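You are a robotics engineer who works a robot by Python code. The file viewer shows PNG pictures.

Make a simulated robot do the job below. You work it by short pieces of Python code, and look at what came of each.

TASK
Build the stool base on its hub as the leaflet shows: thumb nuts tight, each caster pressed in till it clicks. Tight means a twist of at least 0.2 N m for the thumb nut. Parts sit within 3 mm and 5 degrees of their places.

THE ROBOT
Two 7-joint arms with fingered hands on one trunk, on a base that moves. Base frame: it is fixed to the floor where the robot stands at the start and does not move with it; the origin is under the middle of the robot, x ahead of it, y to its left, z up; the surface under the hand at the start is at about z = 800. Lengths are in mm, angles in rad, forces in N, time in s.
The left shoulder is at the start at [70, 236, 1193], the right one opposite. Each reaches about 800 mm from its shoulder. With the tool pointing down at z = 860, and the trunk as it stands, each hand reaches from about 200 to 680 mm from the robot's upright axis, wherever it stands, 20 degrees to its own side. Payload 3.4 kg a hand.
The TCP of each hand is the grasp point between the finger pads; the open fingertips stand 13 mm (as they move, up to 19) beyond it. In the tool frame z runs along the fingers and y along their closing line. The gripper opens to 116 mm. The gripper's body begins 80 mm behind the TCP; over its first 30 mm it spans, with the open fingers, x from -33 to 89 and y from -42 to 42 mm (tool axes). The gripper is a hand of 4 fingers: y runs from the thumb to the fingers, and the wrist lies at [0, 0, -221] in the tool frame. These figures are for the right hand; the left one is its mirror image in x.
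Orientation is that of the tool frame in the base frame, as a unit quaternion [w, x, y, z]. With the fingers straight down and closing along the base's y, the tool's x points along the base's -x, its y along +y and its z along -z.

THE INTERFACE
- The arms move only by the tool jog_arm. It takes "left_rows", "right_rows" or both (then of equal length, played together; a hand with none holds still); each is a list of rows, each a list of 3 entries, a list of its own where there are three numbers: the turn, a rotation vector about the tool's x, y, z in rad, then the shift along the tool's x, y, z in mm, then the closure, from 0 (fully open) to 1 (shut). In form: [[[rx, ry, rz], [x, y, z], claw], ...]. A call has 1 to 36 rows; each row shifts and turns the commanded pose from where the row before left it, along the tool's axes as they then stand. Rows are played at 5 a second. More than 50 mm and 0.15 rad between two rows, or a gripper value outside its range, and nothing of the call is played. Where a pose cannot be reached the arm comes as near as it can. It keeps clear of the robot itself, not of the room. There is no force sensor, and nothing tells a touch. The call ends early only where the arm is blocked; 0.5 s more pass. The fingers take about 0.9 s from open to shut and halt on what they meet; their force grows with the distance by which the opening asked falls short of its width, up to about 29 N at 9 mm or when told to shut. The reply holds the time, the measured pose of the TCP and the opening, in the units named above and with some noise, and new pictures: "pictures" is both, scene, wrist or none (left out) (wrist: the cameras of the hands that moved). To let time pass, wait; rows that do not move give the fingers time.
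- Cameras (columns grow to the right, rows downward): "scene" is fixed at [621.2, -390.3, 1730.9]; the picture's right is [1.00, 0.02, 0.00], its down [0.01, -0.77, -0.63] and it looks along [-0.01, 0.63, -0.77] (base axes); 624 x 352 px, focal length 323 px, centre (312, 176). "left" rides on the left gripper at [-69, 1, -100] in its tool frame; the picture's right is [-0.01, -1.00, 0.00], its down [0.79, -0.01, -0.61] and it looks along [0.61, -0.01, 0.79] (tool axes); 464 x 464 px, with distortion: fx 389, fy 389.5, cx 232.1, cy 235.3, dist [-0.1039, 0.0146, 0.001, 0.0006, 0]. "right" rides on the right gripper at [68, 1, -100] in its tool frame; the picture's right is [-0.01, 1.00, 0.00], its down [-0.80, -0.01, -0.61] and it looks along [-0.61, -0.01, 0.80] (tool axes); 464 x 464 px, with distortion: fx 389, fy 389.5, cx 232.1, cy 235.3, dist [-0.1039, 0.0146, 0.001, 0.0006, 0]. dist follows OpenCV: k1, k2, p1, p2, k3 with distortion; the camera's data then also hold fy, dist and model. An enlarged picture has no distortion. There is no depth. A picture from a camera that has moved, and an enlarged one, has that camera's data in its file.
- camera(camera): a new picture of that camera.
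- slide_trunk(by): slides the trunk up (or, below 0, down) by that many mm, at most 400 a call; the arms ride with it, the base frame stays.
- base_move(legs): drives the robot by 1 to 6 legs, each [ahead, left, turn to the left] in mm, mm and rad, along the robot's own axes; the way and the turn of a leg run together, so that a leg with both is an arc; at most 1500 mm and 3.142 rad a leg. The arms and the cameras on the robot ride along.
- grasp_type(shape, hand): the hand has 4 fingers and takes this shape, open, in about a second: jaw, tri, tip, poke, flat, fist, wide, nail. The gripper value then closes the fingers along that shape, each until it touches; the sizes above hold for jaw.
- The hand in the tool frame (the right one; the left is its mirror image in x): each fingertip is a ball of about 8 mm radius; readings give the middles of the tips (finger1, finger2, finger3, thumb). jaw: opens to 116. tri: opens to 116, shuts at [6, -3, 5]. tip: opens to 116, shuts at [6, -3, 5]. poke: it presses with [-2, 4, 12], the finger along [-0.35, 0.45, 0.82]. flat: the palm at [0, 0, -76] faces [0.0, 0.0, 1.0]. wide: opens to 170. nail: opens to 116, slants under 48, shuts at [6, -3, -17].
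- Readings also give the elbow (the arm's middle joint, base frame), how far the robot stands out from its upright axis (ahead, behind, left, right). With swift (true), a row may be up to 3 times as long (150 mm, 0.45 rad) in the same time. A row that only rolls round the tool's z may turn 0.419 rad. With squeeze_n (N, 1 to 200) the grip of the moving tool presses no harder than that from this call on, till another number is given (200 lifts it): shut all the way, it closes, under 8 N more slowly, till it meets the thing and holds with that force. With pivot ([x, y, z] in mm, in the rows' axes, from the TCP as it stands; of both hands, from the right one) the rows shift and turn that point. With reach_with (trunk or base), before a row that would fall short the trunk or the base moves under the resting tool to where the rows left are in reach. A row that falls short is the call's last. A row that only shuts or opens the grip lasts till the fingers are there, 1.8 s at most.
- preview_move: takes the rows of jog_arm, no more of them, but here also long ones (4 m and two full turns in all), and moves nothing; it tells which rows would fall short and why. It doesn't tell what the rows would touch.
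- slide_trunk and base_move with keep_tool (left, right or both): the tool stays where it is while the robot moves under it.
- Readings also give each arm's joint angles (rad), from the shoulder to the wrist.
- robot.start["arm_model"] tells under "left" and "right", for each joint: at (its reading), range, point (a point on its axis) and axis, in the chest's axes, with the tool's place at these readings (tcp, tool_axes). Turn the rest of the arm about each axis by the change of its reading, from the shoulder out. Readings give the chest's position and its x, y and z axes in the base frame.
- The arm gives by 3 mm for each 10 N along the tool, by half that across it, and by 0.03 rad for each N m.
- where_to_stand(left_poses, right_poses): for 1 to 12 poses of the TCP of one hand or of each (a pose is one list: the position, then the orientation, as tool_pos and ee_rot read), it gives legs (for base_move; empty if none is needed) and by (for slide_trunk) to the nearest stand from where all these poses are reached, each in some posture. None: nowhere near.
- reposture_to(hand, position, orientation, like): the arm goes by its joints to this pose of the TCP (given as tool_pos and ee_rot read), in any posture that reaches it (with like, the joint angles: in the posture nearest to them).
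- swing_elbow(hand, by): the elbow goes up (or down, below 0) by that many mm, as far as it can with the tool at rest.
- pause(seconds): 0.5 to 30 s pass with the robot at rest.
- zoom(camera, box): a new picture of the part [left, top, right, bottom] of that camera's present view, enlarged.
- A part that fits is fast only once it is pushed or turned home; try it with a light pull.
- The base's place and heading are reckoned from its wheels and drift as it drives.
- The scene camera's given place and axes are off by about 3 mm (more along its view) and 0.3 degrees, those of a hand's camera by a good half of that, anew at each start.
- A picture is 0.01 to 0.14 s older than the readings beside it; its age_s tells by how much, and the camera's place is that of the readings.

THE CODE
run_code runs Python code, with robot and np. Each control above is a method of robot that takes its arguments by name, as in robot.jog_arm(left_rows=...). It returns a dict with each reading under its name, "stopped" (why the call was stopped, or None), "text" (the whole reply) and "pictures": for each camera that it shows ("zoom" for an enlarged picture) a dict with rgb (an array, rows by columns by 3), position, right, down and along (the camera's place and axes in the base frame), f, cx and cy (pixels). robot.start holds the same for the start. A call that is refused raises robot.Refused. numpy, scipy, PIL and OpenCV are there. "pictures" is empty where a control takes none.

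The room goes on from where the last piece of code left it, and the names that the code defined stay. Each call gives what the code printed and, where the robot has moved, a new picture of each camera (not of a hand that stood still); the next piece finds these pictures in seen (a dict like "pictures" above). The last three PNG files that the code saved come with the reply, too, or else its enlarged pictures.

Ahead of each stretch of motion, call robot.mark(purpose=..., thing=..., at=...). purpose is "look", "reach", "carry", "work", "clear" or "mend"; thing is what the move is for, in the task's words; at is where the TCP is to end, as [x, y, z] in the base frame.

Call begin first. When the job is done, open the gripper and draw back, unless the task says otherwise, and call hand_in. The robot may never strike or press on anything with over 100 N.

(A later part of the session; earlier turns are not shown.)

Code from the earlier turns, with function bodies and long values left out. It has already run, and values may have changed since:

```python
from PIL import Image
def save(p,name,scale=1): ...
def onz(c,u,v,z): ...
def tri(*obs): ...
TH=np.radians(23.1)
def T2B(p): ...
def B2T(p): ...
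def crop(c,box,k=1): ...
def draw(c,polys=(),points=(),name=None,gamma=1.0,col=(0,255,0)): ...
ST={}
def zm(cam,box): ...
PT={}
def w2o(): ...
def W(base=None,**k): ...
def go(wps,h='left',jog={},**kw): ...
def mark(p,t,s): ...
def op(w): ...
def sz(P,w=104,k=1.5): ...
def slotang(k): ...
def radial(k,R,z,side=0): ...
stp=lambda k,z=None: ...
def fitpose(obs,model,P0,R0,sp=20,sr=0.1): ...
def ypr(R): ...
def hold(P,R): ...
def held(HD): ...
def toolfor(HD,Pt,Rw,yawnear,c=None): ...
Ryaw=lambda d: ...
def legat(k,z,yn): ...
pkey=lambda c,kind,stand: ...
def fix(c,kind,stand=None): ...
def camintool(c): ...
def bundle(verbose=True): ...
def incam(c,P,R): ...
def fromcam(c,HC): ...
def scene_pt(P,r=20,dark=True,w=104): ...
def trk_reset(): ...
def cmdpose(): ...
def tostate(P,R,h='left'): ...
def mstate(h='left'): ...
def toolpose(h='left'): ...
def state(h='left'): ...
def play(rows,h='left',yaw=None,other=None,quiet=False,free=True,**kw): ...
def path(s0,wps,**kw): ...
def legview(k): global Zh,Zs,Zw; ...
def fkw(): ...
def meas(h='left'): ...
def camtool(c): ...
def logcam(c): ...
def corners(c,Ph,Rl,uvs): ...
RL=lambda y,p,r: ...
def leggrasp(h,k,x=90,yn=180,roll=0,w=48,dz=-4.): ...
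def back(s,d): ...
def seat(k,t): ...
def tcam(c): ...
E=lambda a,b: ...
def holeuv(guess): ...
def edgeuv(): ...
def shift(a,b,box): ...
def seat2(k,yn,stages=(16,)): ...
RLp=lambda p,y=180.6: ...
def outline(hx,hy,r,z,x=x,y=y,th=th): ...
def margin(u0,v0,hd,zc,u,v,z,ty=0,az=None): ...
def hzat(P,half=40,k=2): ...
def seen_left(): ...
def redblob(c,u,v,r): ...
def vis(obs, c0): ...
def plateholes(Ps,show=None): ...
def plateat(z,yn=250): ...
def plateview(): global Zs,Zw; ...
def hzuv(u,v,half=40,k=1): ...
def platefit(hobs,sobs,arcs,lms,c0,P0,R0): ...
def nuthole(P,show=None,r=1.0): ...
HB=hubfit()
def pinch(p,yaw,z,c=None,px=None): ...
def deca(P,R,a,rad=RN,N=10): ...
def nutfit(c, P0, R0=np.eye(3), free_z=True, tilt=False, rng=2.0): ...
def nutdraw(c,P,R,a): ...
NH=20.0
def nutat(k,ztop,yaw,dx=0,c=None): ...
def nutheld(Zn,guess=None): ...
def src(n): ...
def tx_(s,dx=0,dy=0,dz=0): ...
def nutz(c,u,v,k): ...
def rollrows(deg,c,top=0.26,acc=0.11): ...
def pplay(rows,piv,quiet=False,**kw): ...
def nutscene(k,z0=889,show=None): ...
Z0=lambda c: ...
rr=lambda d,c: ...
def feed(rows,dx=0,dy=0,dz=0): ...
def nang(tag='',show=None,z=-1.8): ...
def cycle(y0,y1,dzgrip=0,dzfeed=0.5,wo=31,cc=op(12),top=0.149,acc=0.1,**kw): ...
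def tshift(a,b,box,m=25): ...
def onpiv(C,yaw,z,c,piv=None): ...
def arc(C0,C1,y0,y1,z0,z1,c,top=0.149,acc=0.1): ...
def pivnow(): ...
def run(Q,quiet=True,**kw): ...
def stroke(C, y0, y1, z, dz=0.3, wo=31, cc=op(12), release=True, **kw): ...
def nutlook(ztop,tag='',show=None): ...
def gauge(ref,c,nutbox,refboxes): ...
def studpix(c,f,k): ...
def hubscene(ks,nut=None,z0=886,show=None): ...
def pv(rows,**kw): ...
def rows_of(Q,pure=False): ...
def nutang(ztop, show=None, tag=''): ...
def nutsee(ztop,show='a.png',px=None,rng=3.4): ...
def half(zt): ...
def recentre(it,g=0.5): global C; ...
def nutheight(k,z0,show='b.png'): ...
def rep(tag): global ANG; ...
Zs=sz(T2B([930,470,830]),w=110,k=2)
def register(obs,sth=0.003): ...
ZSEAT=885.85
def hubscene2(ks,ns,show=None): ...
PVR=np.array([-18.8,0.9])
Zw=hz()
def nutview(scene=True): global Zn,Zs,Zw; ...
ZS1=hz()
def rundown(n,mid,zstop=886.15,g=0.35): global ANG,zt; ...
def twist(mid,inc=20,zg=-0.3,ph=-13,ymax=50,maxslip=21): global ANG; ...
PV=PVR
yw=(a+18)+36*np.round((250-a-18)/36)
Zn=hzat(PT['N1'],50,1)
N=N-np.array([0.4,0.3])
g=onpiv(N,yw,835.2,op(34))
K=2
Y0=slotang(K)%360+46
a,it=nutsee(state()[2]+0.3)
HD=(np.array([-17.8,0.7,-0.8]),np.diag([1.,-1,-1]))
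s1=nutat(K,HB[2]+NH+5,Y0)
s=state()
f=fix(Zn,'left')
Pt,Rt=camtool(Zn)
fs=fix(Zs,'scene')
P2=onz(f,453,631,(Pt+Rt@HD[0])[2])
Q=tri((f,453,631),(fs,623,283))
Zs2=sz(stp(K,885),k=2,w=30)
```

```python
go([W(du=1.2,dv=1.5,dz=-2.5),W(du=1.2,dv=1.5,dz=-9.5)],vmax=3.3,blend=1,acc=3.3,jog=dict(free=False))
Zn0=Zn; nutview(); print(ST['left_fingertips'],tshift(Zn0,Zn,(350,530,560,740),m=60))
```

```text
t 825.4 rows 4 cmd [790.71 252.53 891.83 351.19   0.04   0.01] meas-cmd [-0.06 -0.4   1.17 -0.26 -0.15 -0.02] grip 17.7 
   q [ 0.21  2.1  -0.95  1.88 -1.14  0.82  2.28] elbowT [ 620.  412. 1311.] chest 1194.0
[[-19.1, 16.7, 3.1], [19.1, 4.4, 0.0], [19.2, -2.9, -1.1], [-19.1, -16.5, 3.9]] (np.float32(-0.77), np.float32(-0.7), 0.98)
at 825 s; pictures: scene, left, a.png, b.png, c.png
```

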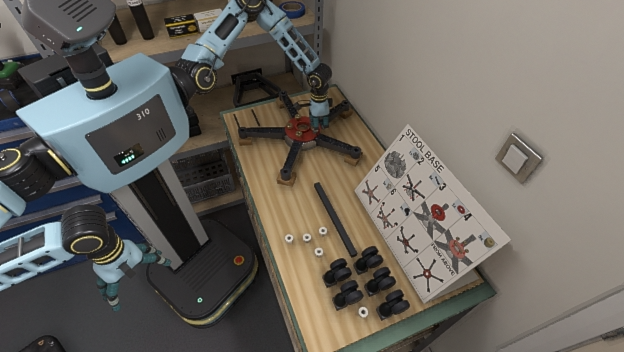

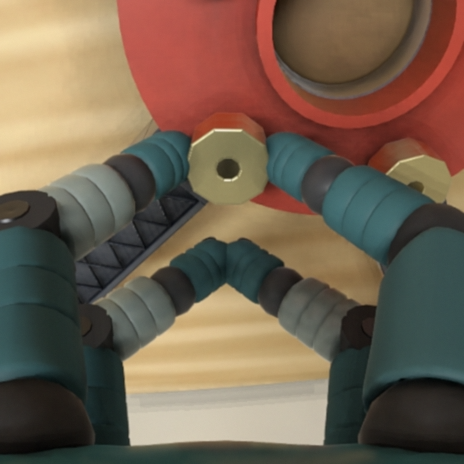

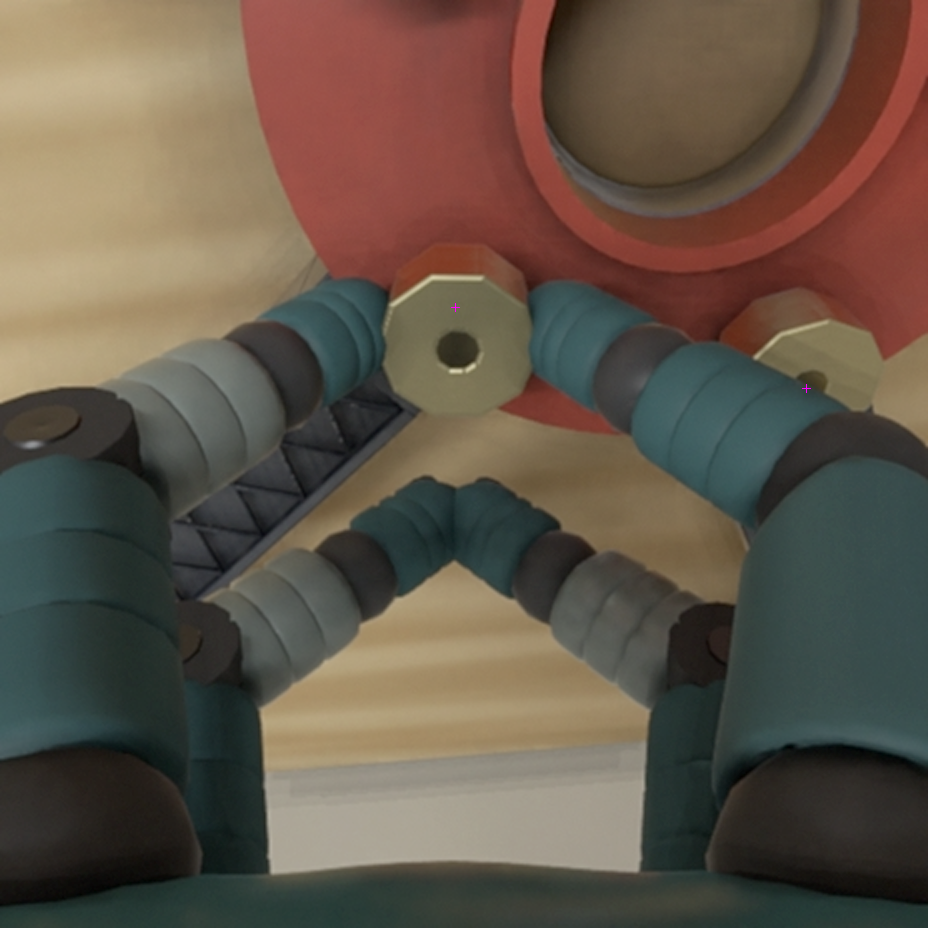

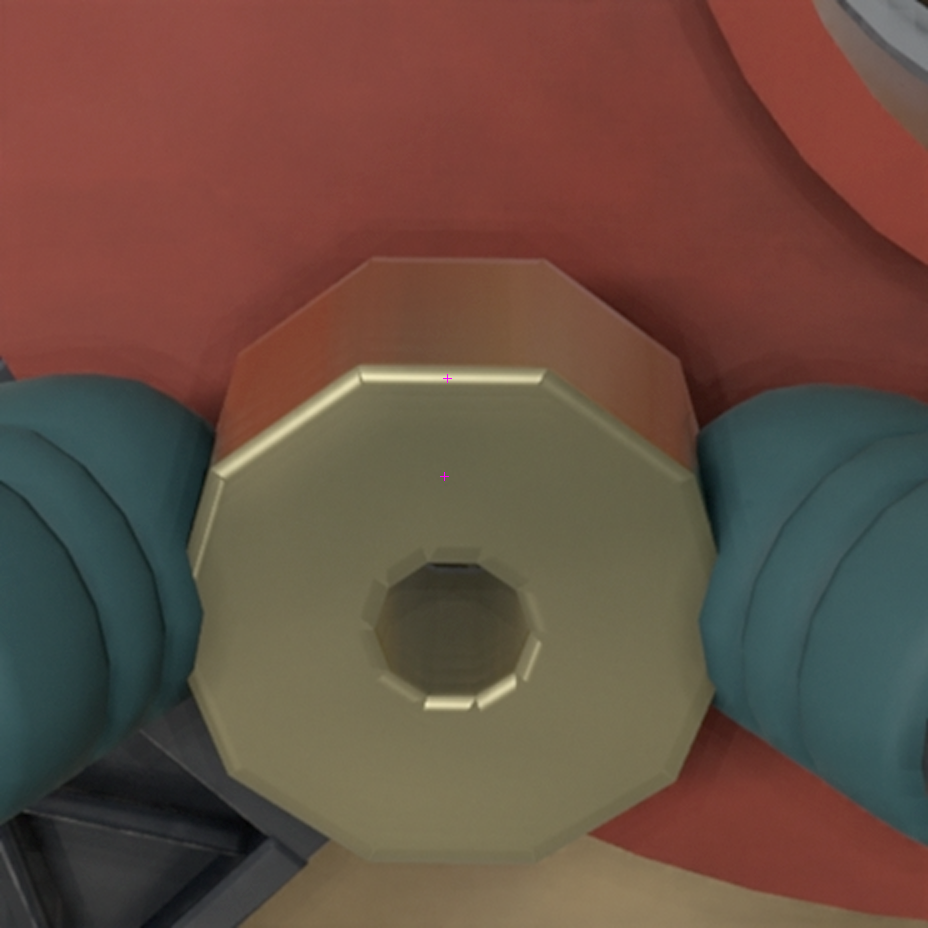

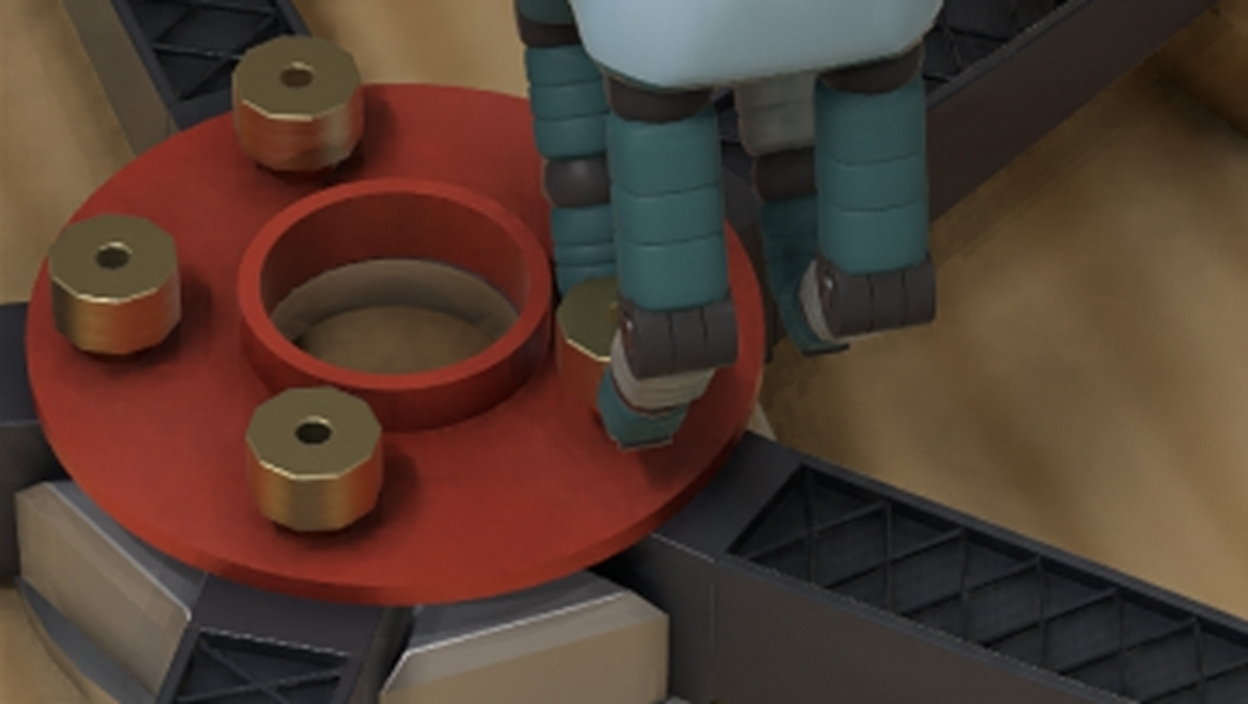

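```python
PV=np.array([-17.9,0.7]); C=pivnow(); print(C,radial(2,HB[4],0))
s=state(); sl=slotang(K)%360
mark('work','thumb nut',onpiv(C,sl-55,886,0))
Q=[onpiv(C,s[3],s[2]-1.6,s[6]),onpiv(C,s[3],s[2]-3.2,s[6])]+arc(C,C,s[3],sl-54,s[2]-3.2,s[2]-4.2,s[6])+[onpiv(C,sl-54,s[2]-4.2,op(31))]
run(Q,squeeze_n=8,quiet=False); PV=PVR; C=pivnow()
z=nutheight(K,889.7); zt=z[0]; print(z); ANG,it=nutsee(zt); recentre(it,0.8); print(C)
assert z[1]<0.5 and 889<zt<890.5
rundown(6,sl,886.25)
```

```text
[772.91 254.58] [772.69 253.6    0.  ]
t 829.8 rows 16 cmd [767.82 237.39 887.63 251.26   0.01   0.02] meas-cmd [-0.41  0.5   0.37  0.11 -0.25 -0.11] grip 30.2 
   q [ 0.38  2.05 -1.01  1.97 -1.31  0.89  0.7 ] elbowT [ 616.  422. 1295.] chest 1193.3
[889.68   0.1 ]
t 829.8 angle 20.0 inhand -15.5 intool [-17.    0.1  -1.6] free [-16.5   0.1  -0.7]
[773.19 253.92]
838.4 z [889.38   0.01] counted 889.37
846.7 z [888.99   0.04] counted 889.07
855.5 z [888.55   0.04] counted 888.73
864.0 z [888.5    0.04] counted 888.33
872.4 z [888.12   0.03] counted 888.11
880.7 z [887.71   0.04] counted 887.81
t 880.7 angle 10.4 inhand 15.0 intool [-18.8   1.    1.6] free [-18.3   1.    2.6]
887.7598437500001
at 881 s; pictures: scene, left, b.png, a.png
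```

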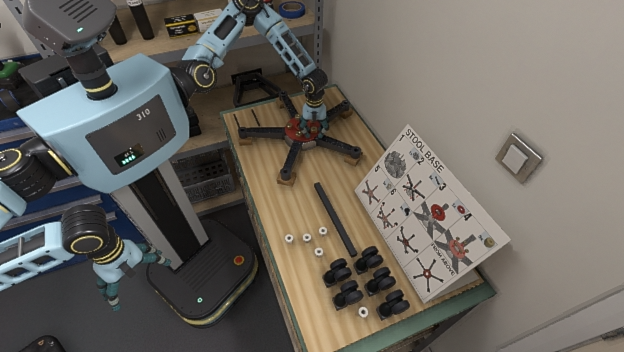

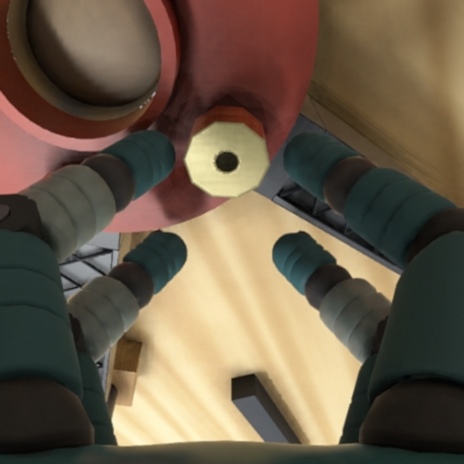

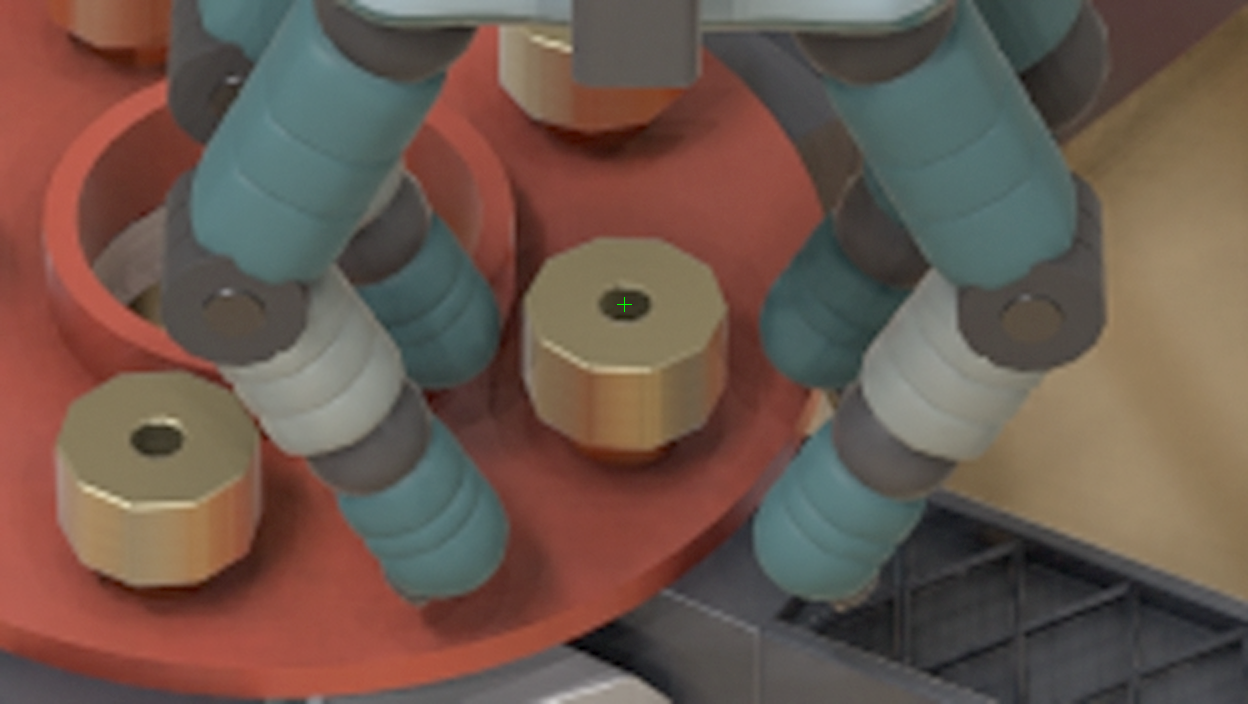

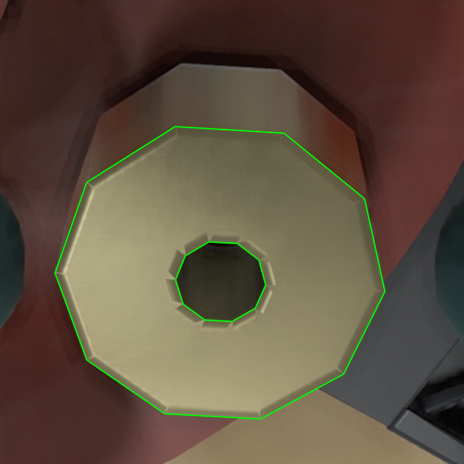

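```python
rundown(8,sl,886.1)
done=twist(sl,inc=22,maxslip=18); print(done)
```

```text
888.8 z [887.64   0.03] counted 887.48
896.8 z [887.25   0.07] counted 887.27
905.2 z [886.86   0.03] counted 886.98
912.8 z [886.77   0.06] counted 886.66
920.3 z [886.45   0.07] counted 886.45
928.2 z [886.05   0.1 ] counted 886.19
935.8 z [885.94   0.05] counted 885.86
near the seat
t 935.8 angle 31.9 inhand -7.3 intool [-18.6   1.5   1.9] free [-18.7   1.5   1.7]
885.8995560709636
t 942.0 angle 8.6 inhand -14.4 intool [-19.2   1.4   0.2] free [-19.    1.4   0.6]
   turned 23.4 of 22 [ 0.24  0.19  0.67 -0.01]
t 945.0 angle 21.5 inhand -15.3 intool [-19.7   1.4  -1. ] free [-19.    1.4   0.5]
   turned 23.0 of 22 [ 0.52 -0.58  0.27  0.  ]
t 946.3 angle 3.4 inhand -11.7 intool [-19.7   1.3   0.1] free [-19.4   1.3   0.7]
   turned 18.1 of 22 [-0.16 -0.53  0.07  0.12]
t 948.2 angle 4.2 inhand -10.8 intool [-19.7   0.8   0.9] free [-19.6   0.8   1.2]
   released, turned -0.8 total 64.5 slip 1.5 spring 0.07 z [885.97   0.03]
False
at 948 s; pictures: scene, left, a.png, b.png
```

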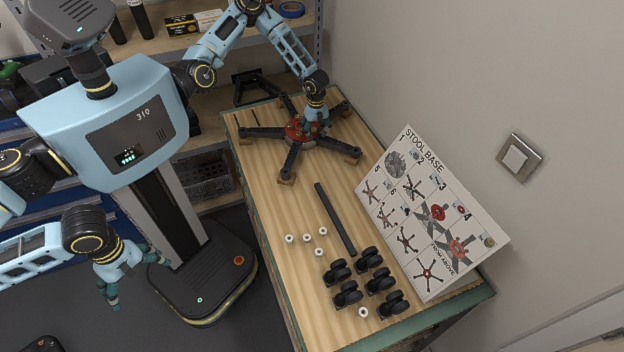

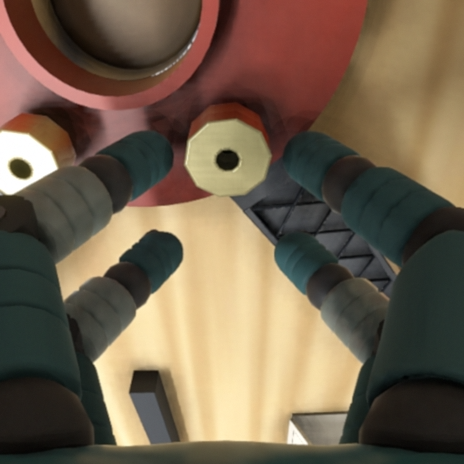

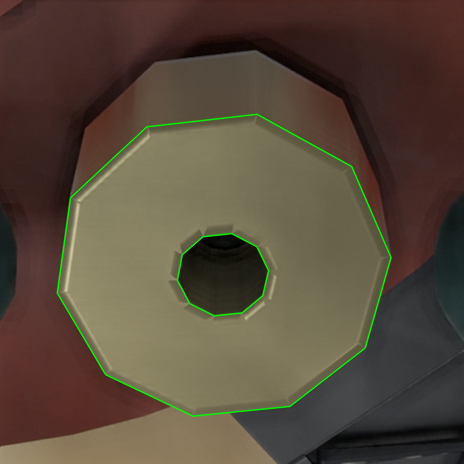

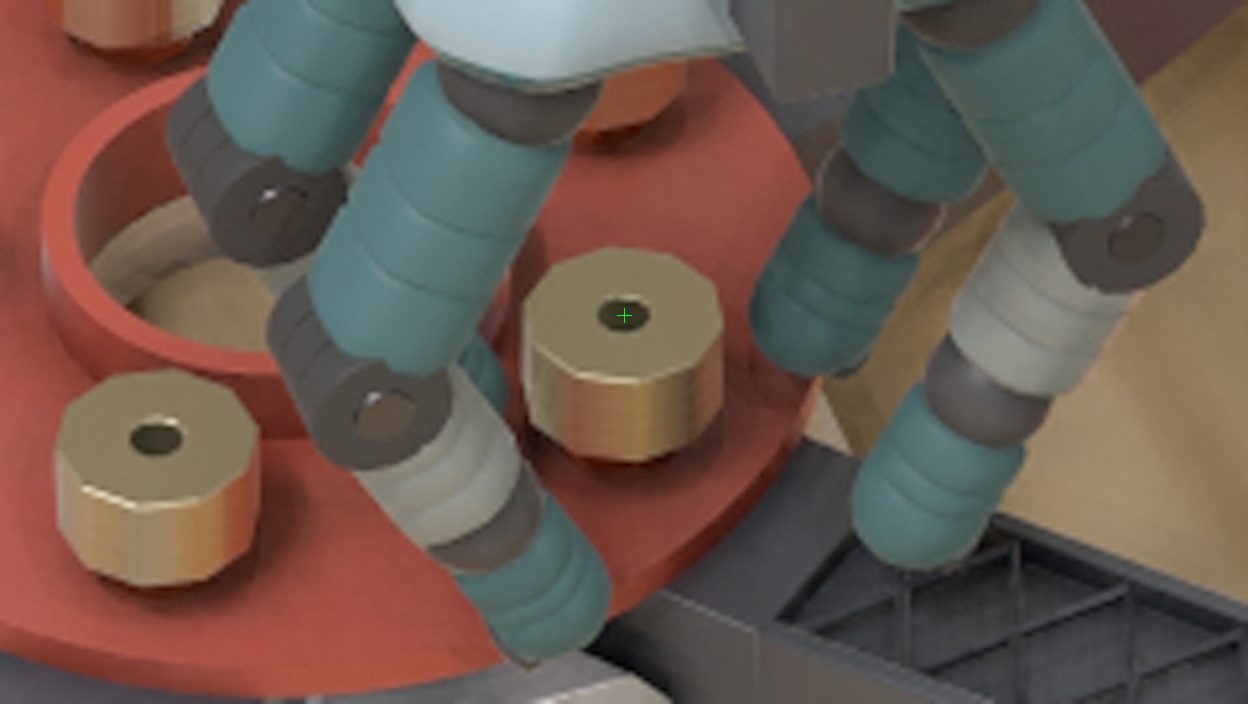

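```python
done=twist(sl,inc=17,ymax=36,maxslip=16); print(done)
```

```text
t 953.3 angle 27.1 inhand -9.3 intool [-18.9   0.7   0.4] free [-18.8   0.7   0.7]
   turned 13.1 of 17 [-0.63 -0.28 -0.03  0.2 ]
t 954.3 angle 14.0 inhand -5.5 intool [-18.8   0.8   0.9] free [-18.8   0.8   0.9]
   turned 13.2 of 17 [-1.11 -0.51  0.97  0.41]
t 955.4 angle 5.7 inhand 3.5 intool [-22.2   0.9   0.1] free [-21.9   0.9   0.8]
   turned 8.3 of 17 [-0.76 -3.86  0.87  0.08]
t 956.6 angle 6.3 inhand 4.3 intool [-18.7   1.4   0.2] free [-18.4   1.4   0.9]
   released, turned -0.6 total 34.5 slip 16.5 spring 0.21 z [885.9   9. ]
True
at 957 s; pictures: scene, left, a.png, b.png
```

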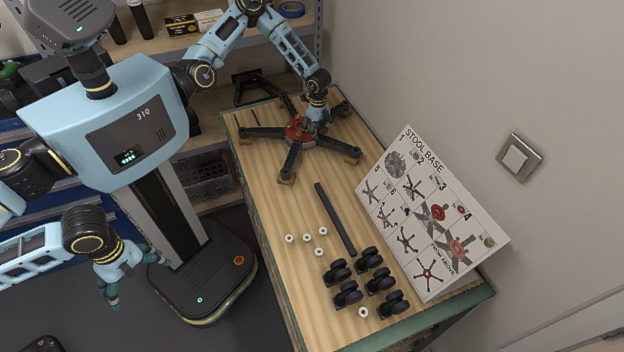

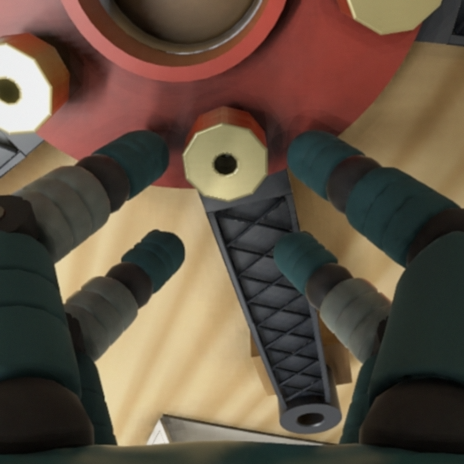

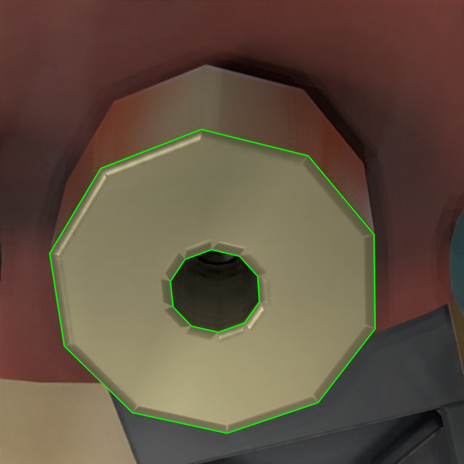

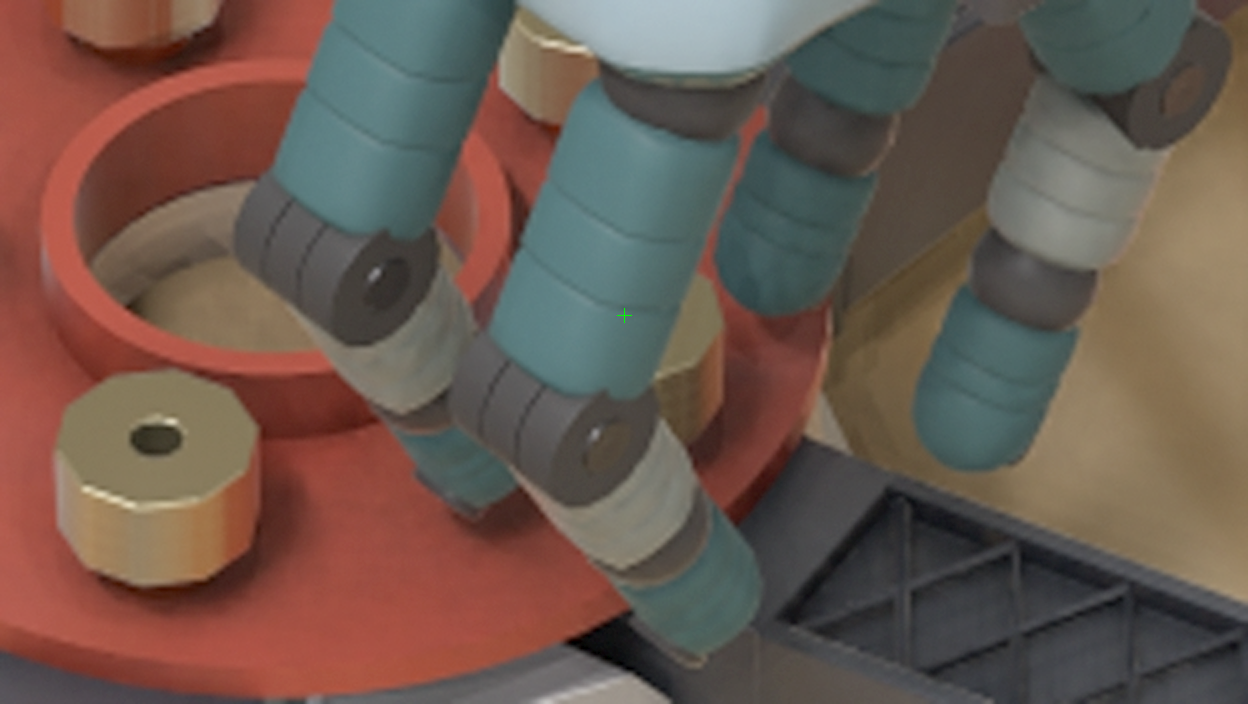

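```python
DONE=[1,2,3,4,5]
c=zm('scene',[345,165,515,261]); save(crop(c,(0,0,624,352),2),'a.png')
c=zm('scene',[355,215,505,312]); save(crop(c,(0,0,624,352),2),'b.png')
c=zm('scene',[270,215,430,330]); save(crop(c,(0,0,624,352),2),'c.png')
```

```text
at 957 s; pictures: a.png, b.png, c.png
```

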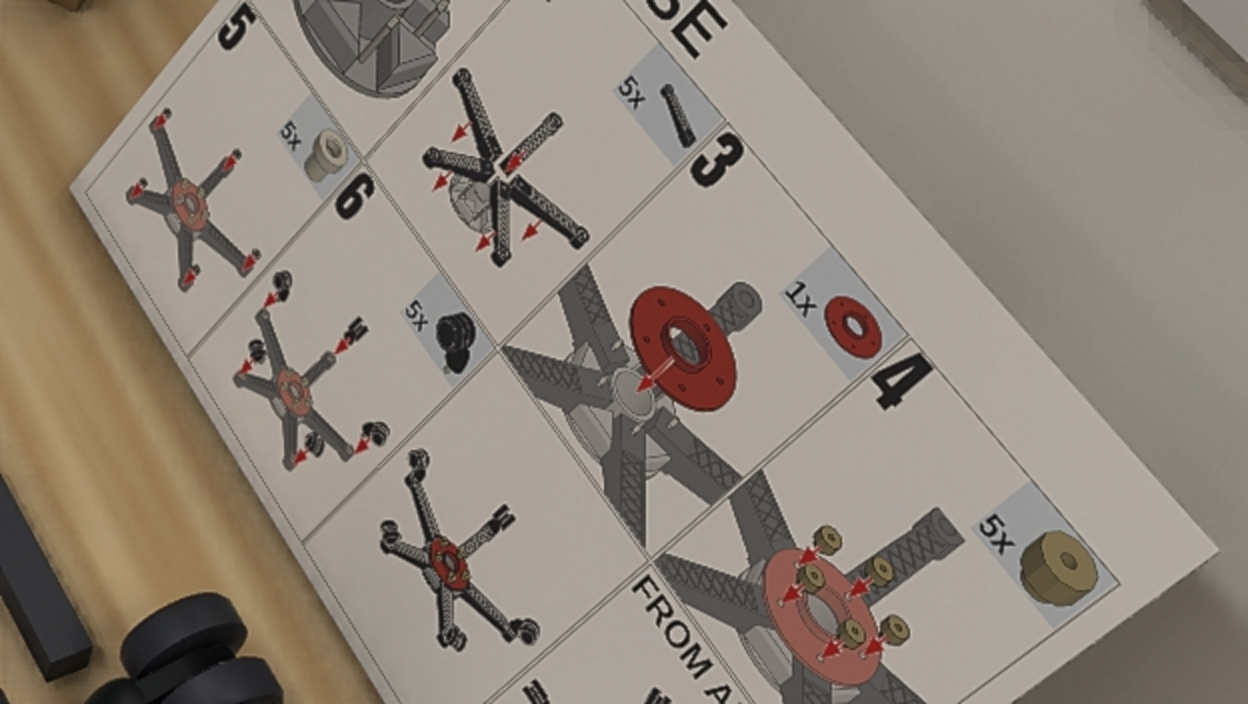

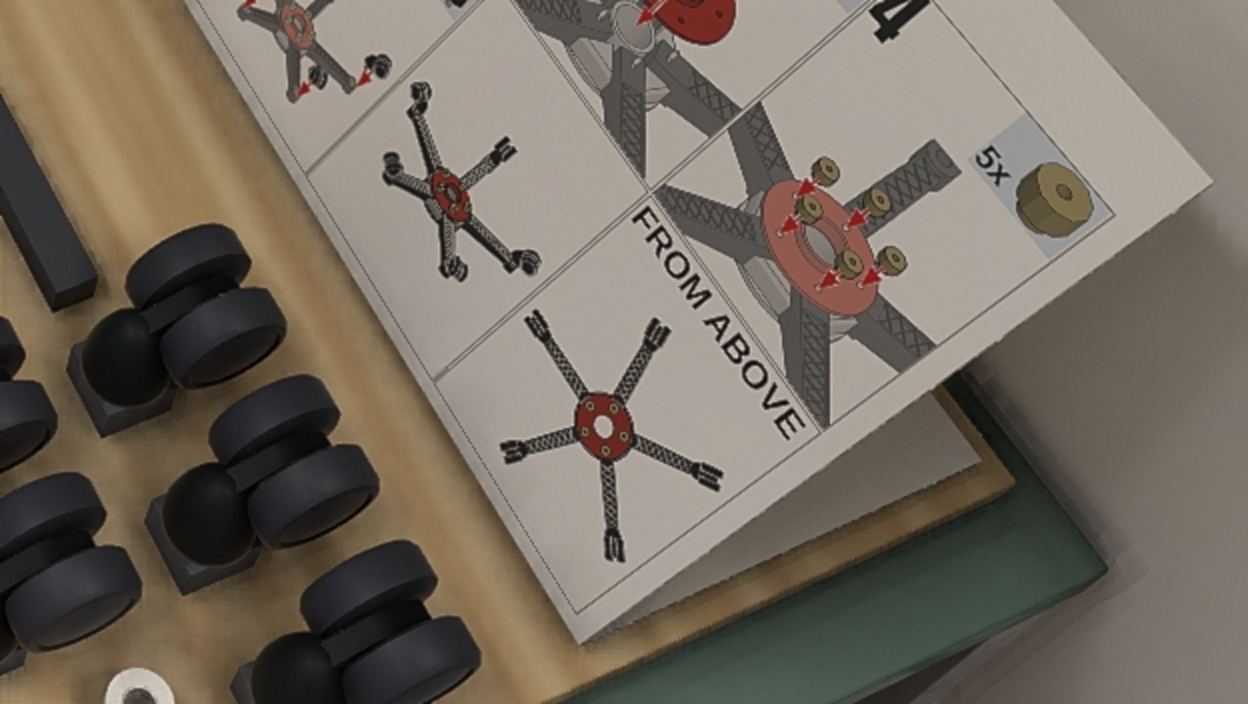

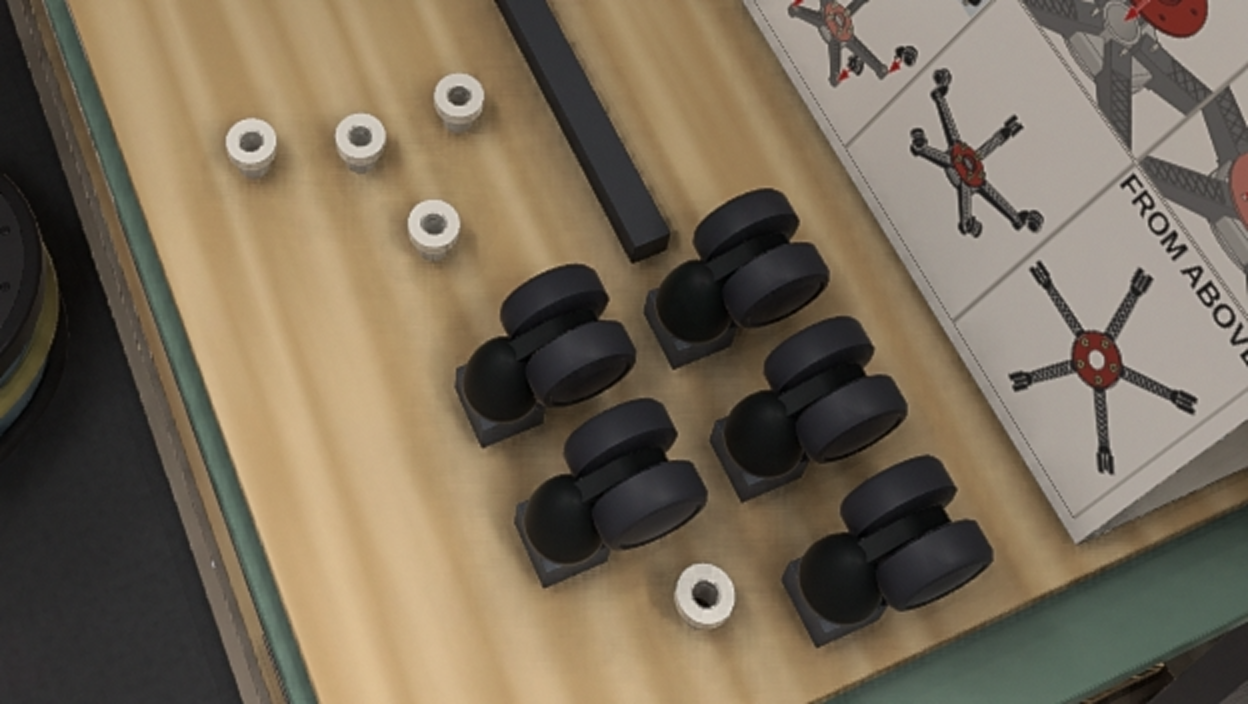

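```python
c=zm('scene',[280,223,336,262]); save(crop(c,(0,0,624,352),2),'a.png')
c=zm('scene',[374,172,424,220]); im=np.array(Image.fromarray(crop(c,(0,0,624,352),2)['rgb']).rotate(48,expand=True,resample=Image.BICUBIC)); Image.fromarray(im).save('b.png')
c=zm('scene',[410,250,456,296]); save(crop(c,(0,0,624,352),2),'c.png')
for n in ('b1','b2','b3','b4'): print(n,B2T(PT[n]))
```

```text
b1 [ 533.94 -127.5   839.2 ]
b2 [ 586.22 -145.91  839.03]
b3 [ 641.99 -143.35  838.8 ]
b4 [ 602.   -203.99  839.76]
at 957 s; pictures: a.png, b.png, c.png
```

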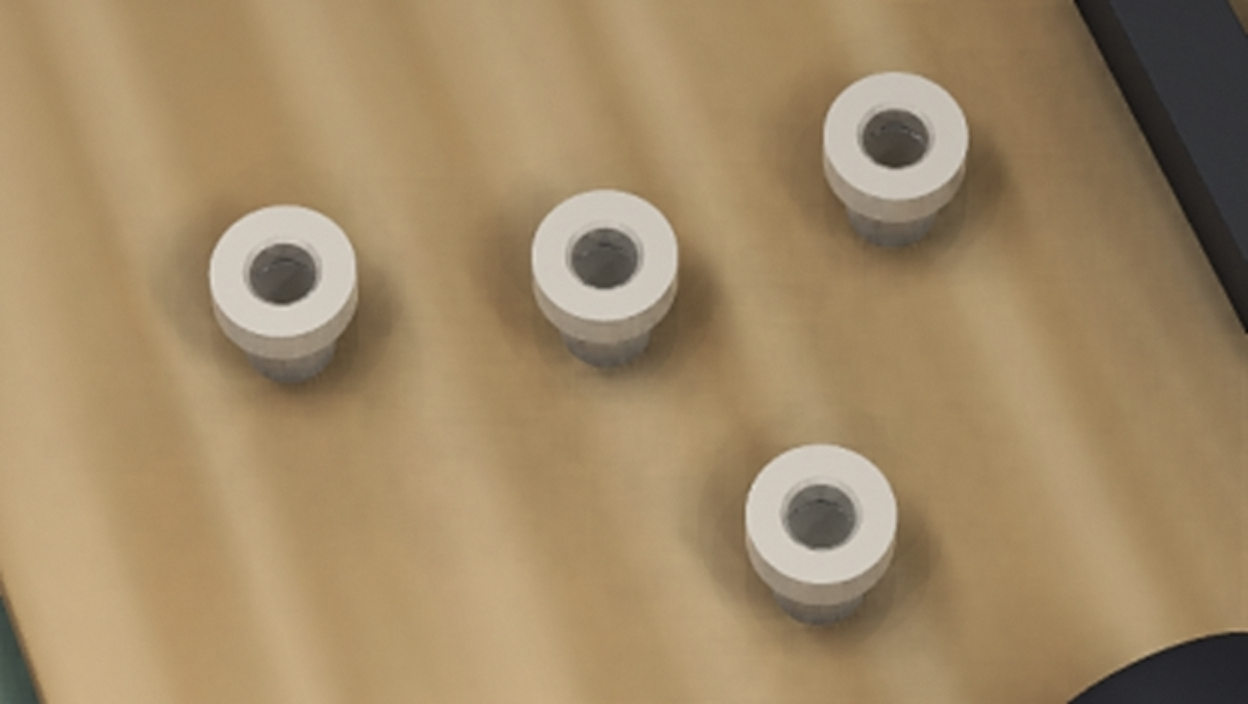

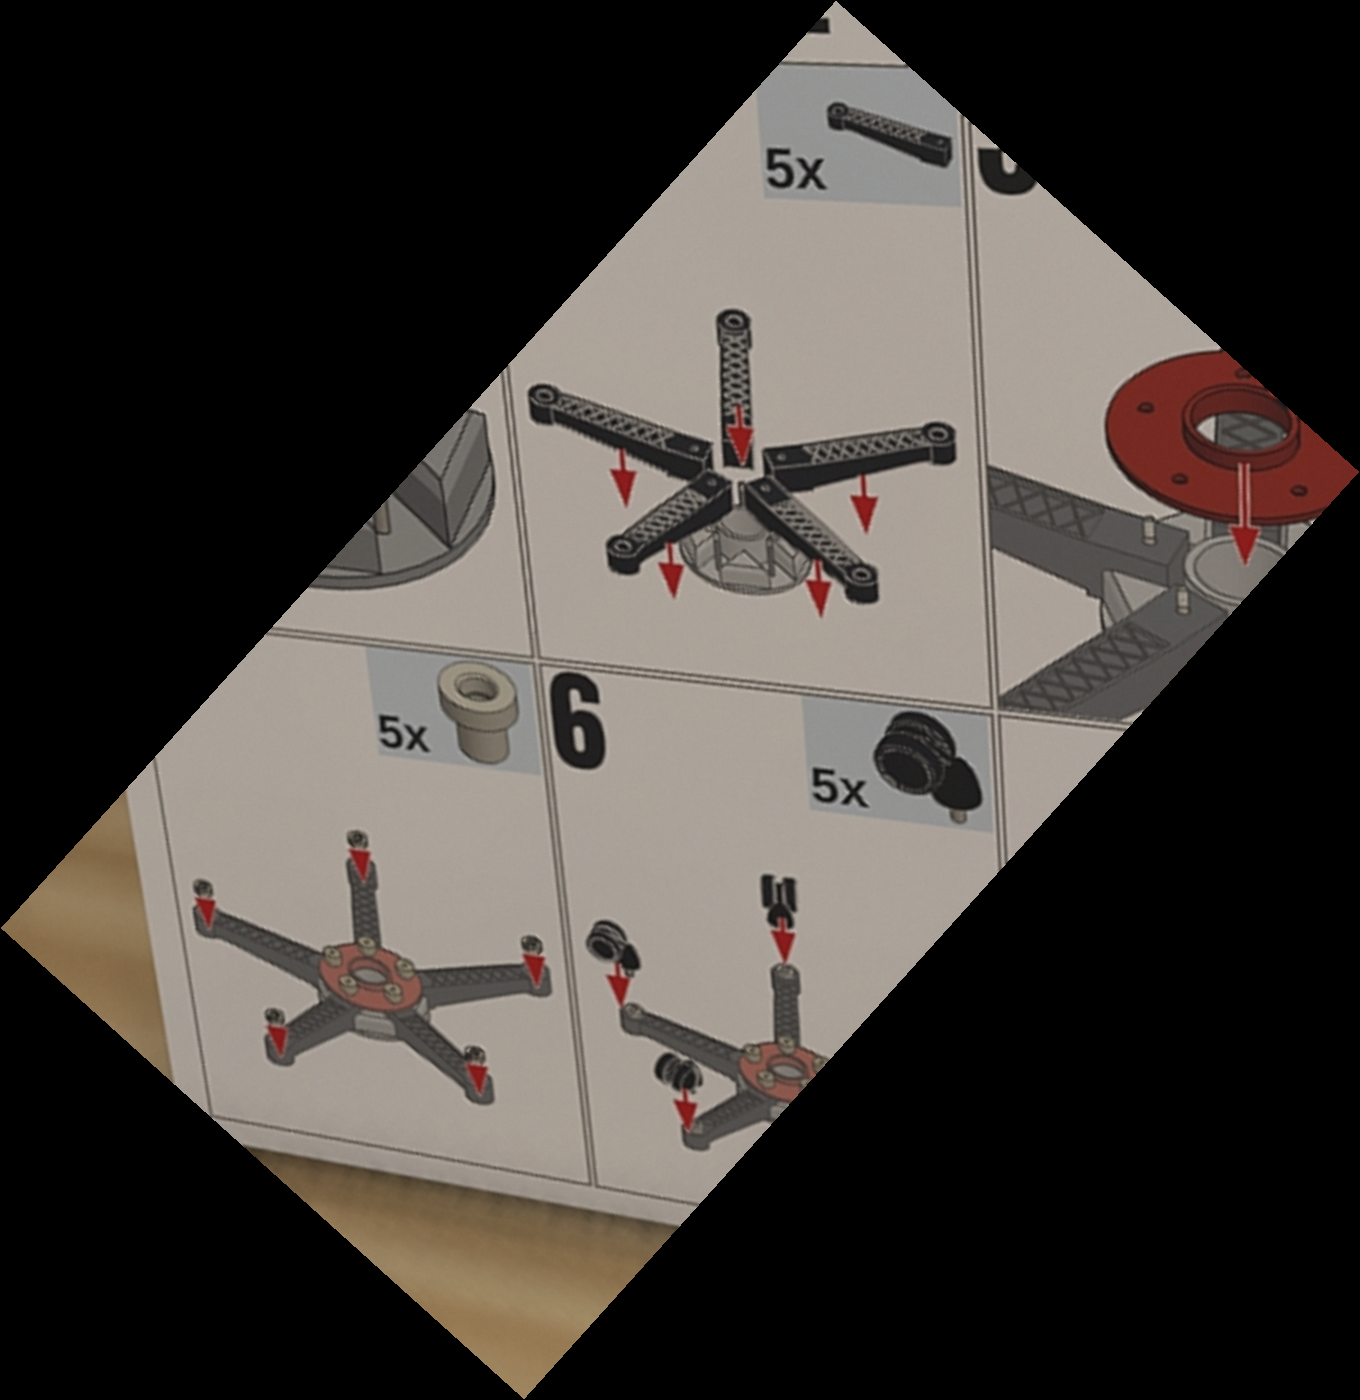

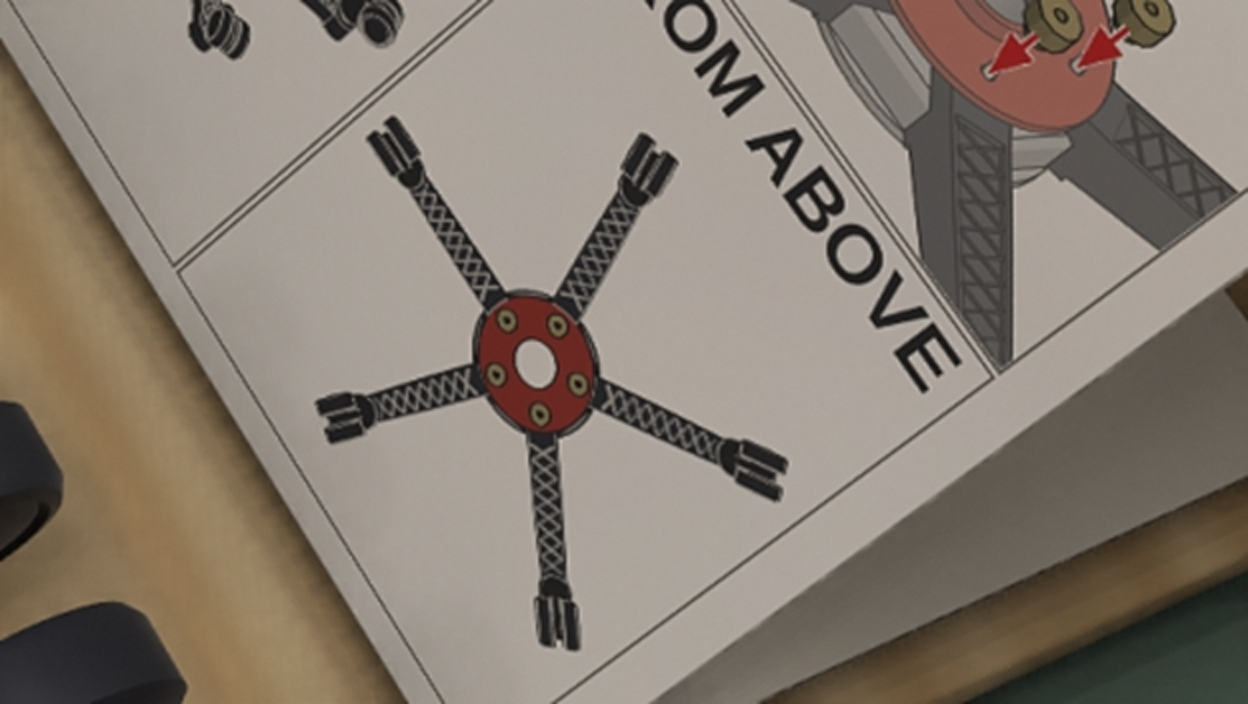

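```python
Za=zm('scene',[470,270,615,352]); Za=crop(Za,(0,0,624,352),2); fa=fix(Za,'scene')
draw(fa,polys=[np.array([T2B([u,v,0]) for v in (-1500,200)]) for u in (1020,1040,1060,1080)],gamma=0.7,name='a.png')
Zb=zm('scene',[285,40,375,130]); Zb=crop(Zb,(0,0,624,352),2); fb=fix(Zb,'scene')
draw(fb,gamma=0.7,name='b.png')
draw(fix(ZS1,'left',2),polys=[np.array([T2B([u,v,815.5]) for v in np.linspace(300,480,10)]) for u in (1000,1020)],gamma=0.7,name='c.png')
```

```text
at 957 s; pictures: a.png, b.png, c.png
```

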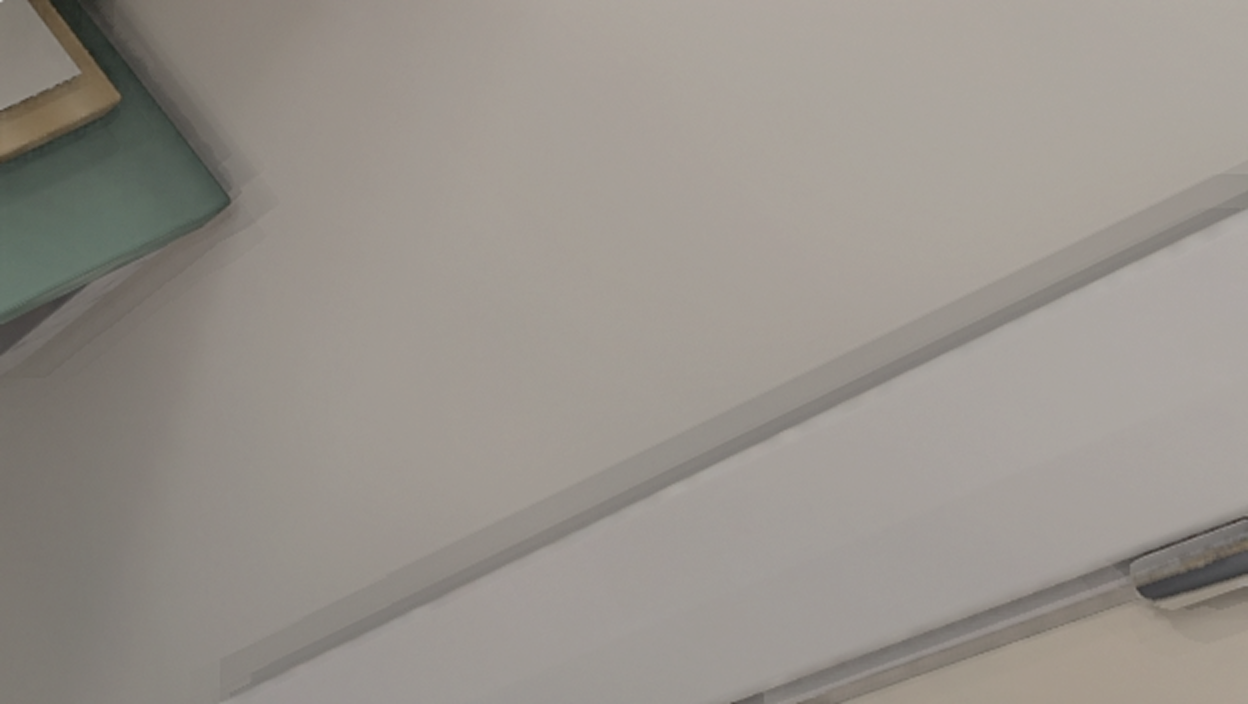

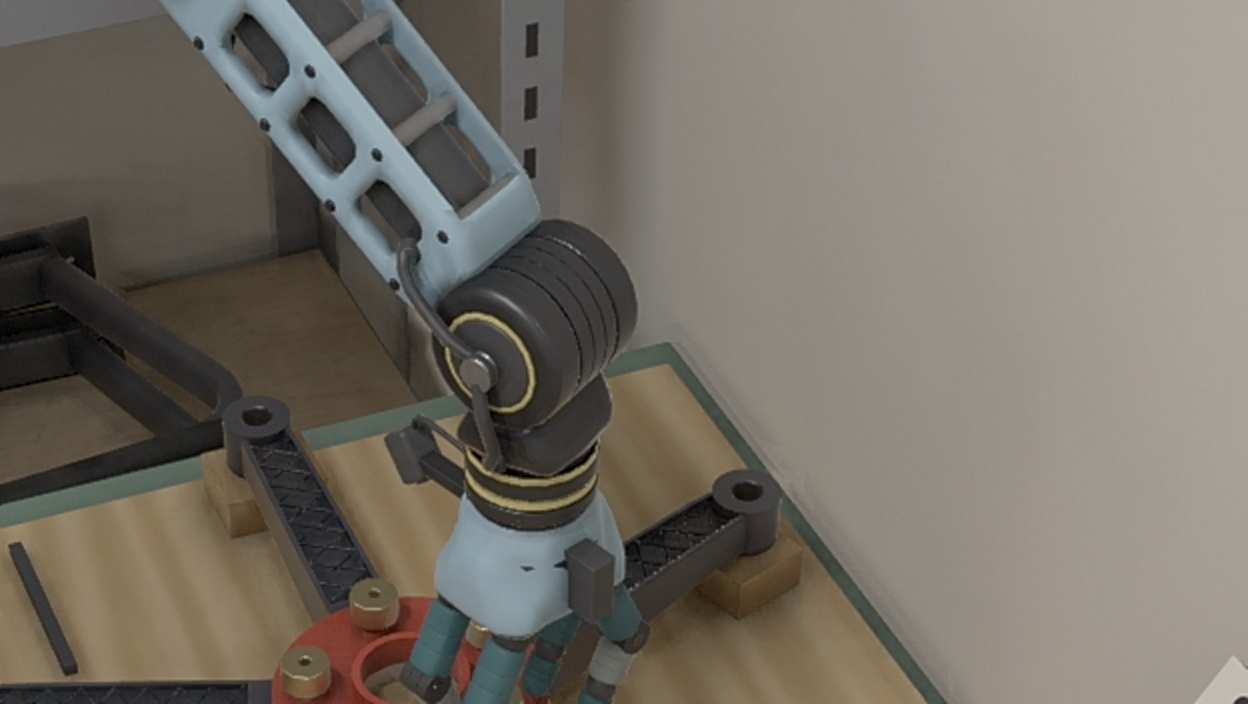

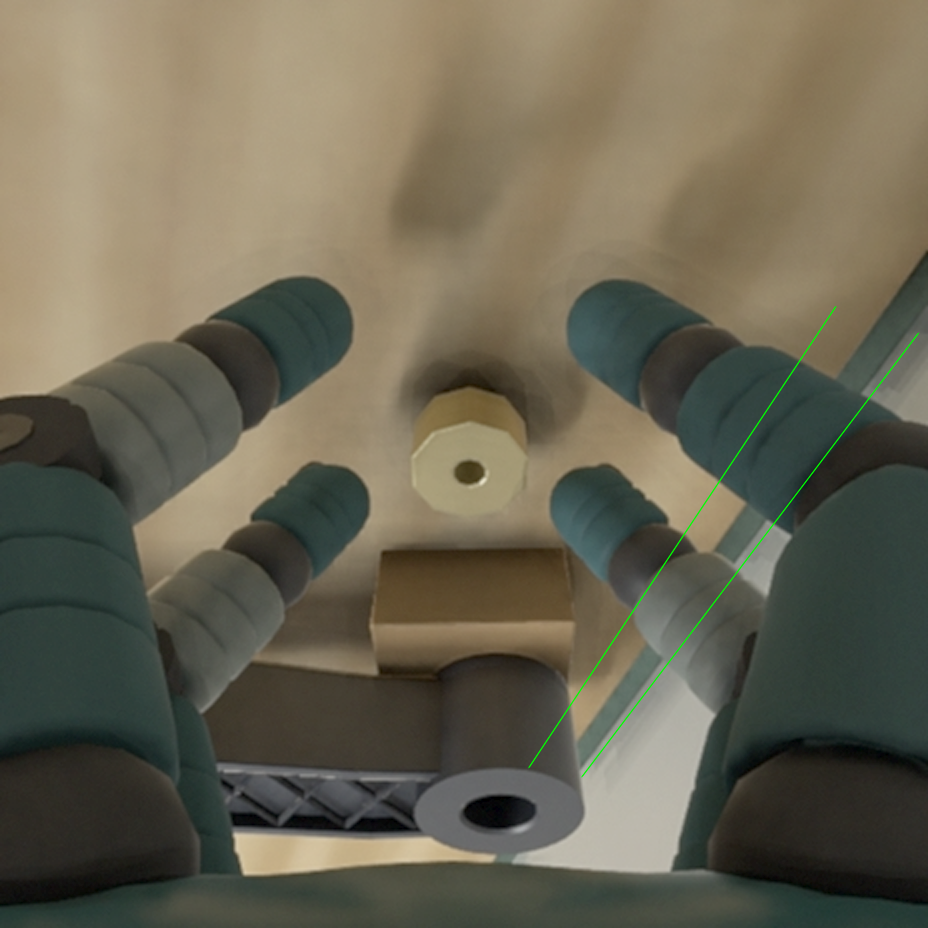

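```python
Zr=zm('right',[200,220,440,460]); Zr=crop(Zr,(0,0,464,464),2); fr=fix(Zr,'right')
draw(fr,polys=[np.array([T2B([u,v,0]) for v in np.linspace(-3000,-300,10)]) for u in (1020,1080)]+[np.array([T2B([1020,v,800]) for v in np.linspace(-700,-300,10)])],gamma=0.7,name='a.png')
print(B2T(fr['position']),B2T(fr['along']))
```

```text
[ 121.5  -124.37 1109.52] [ 0.3  -0.53 -0.8 ]
at 957 s; pictures: a.png
```

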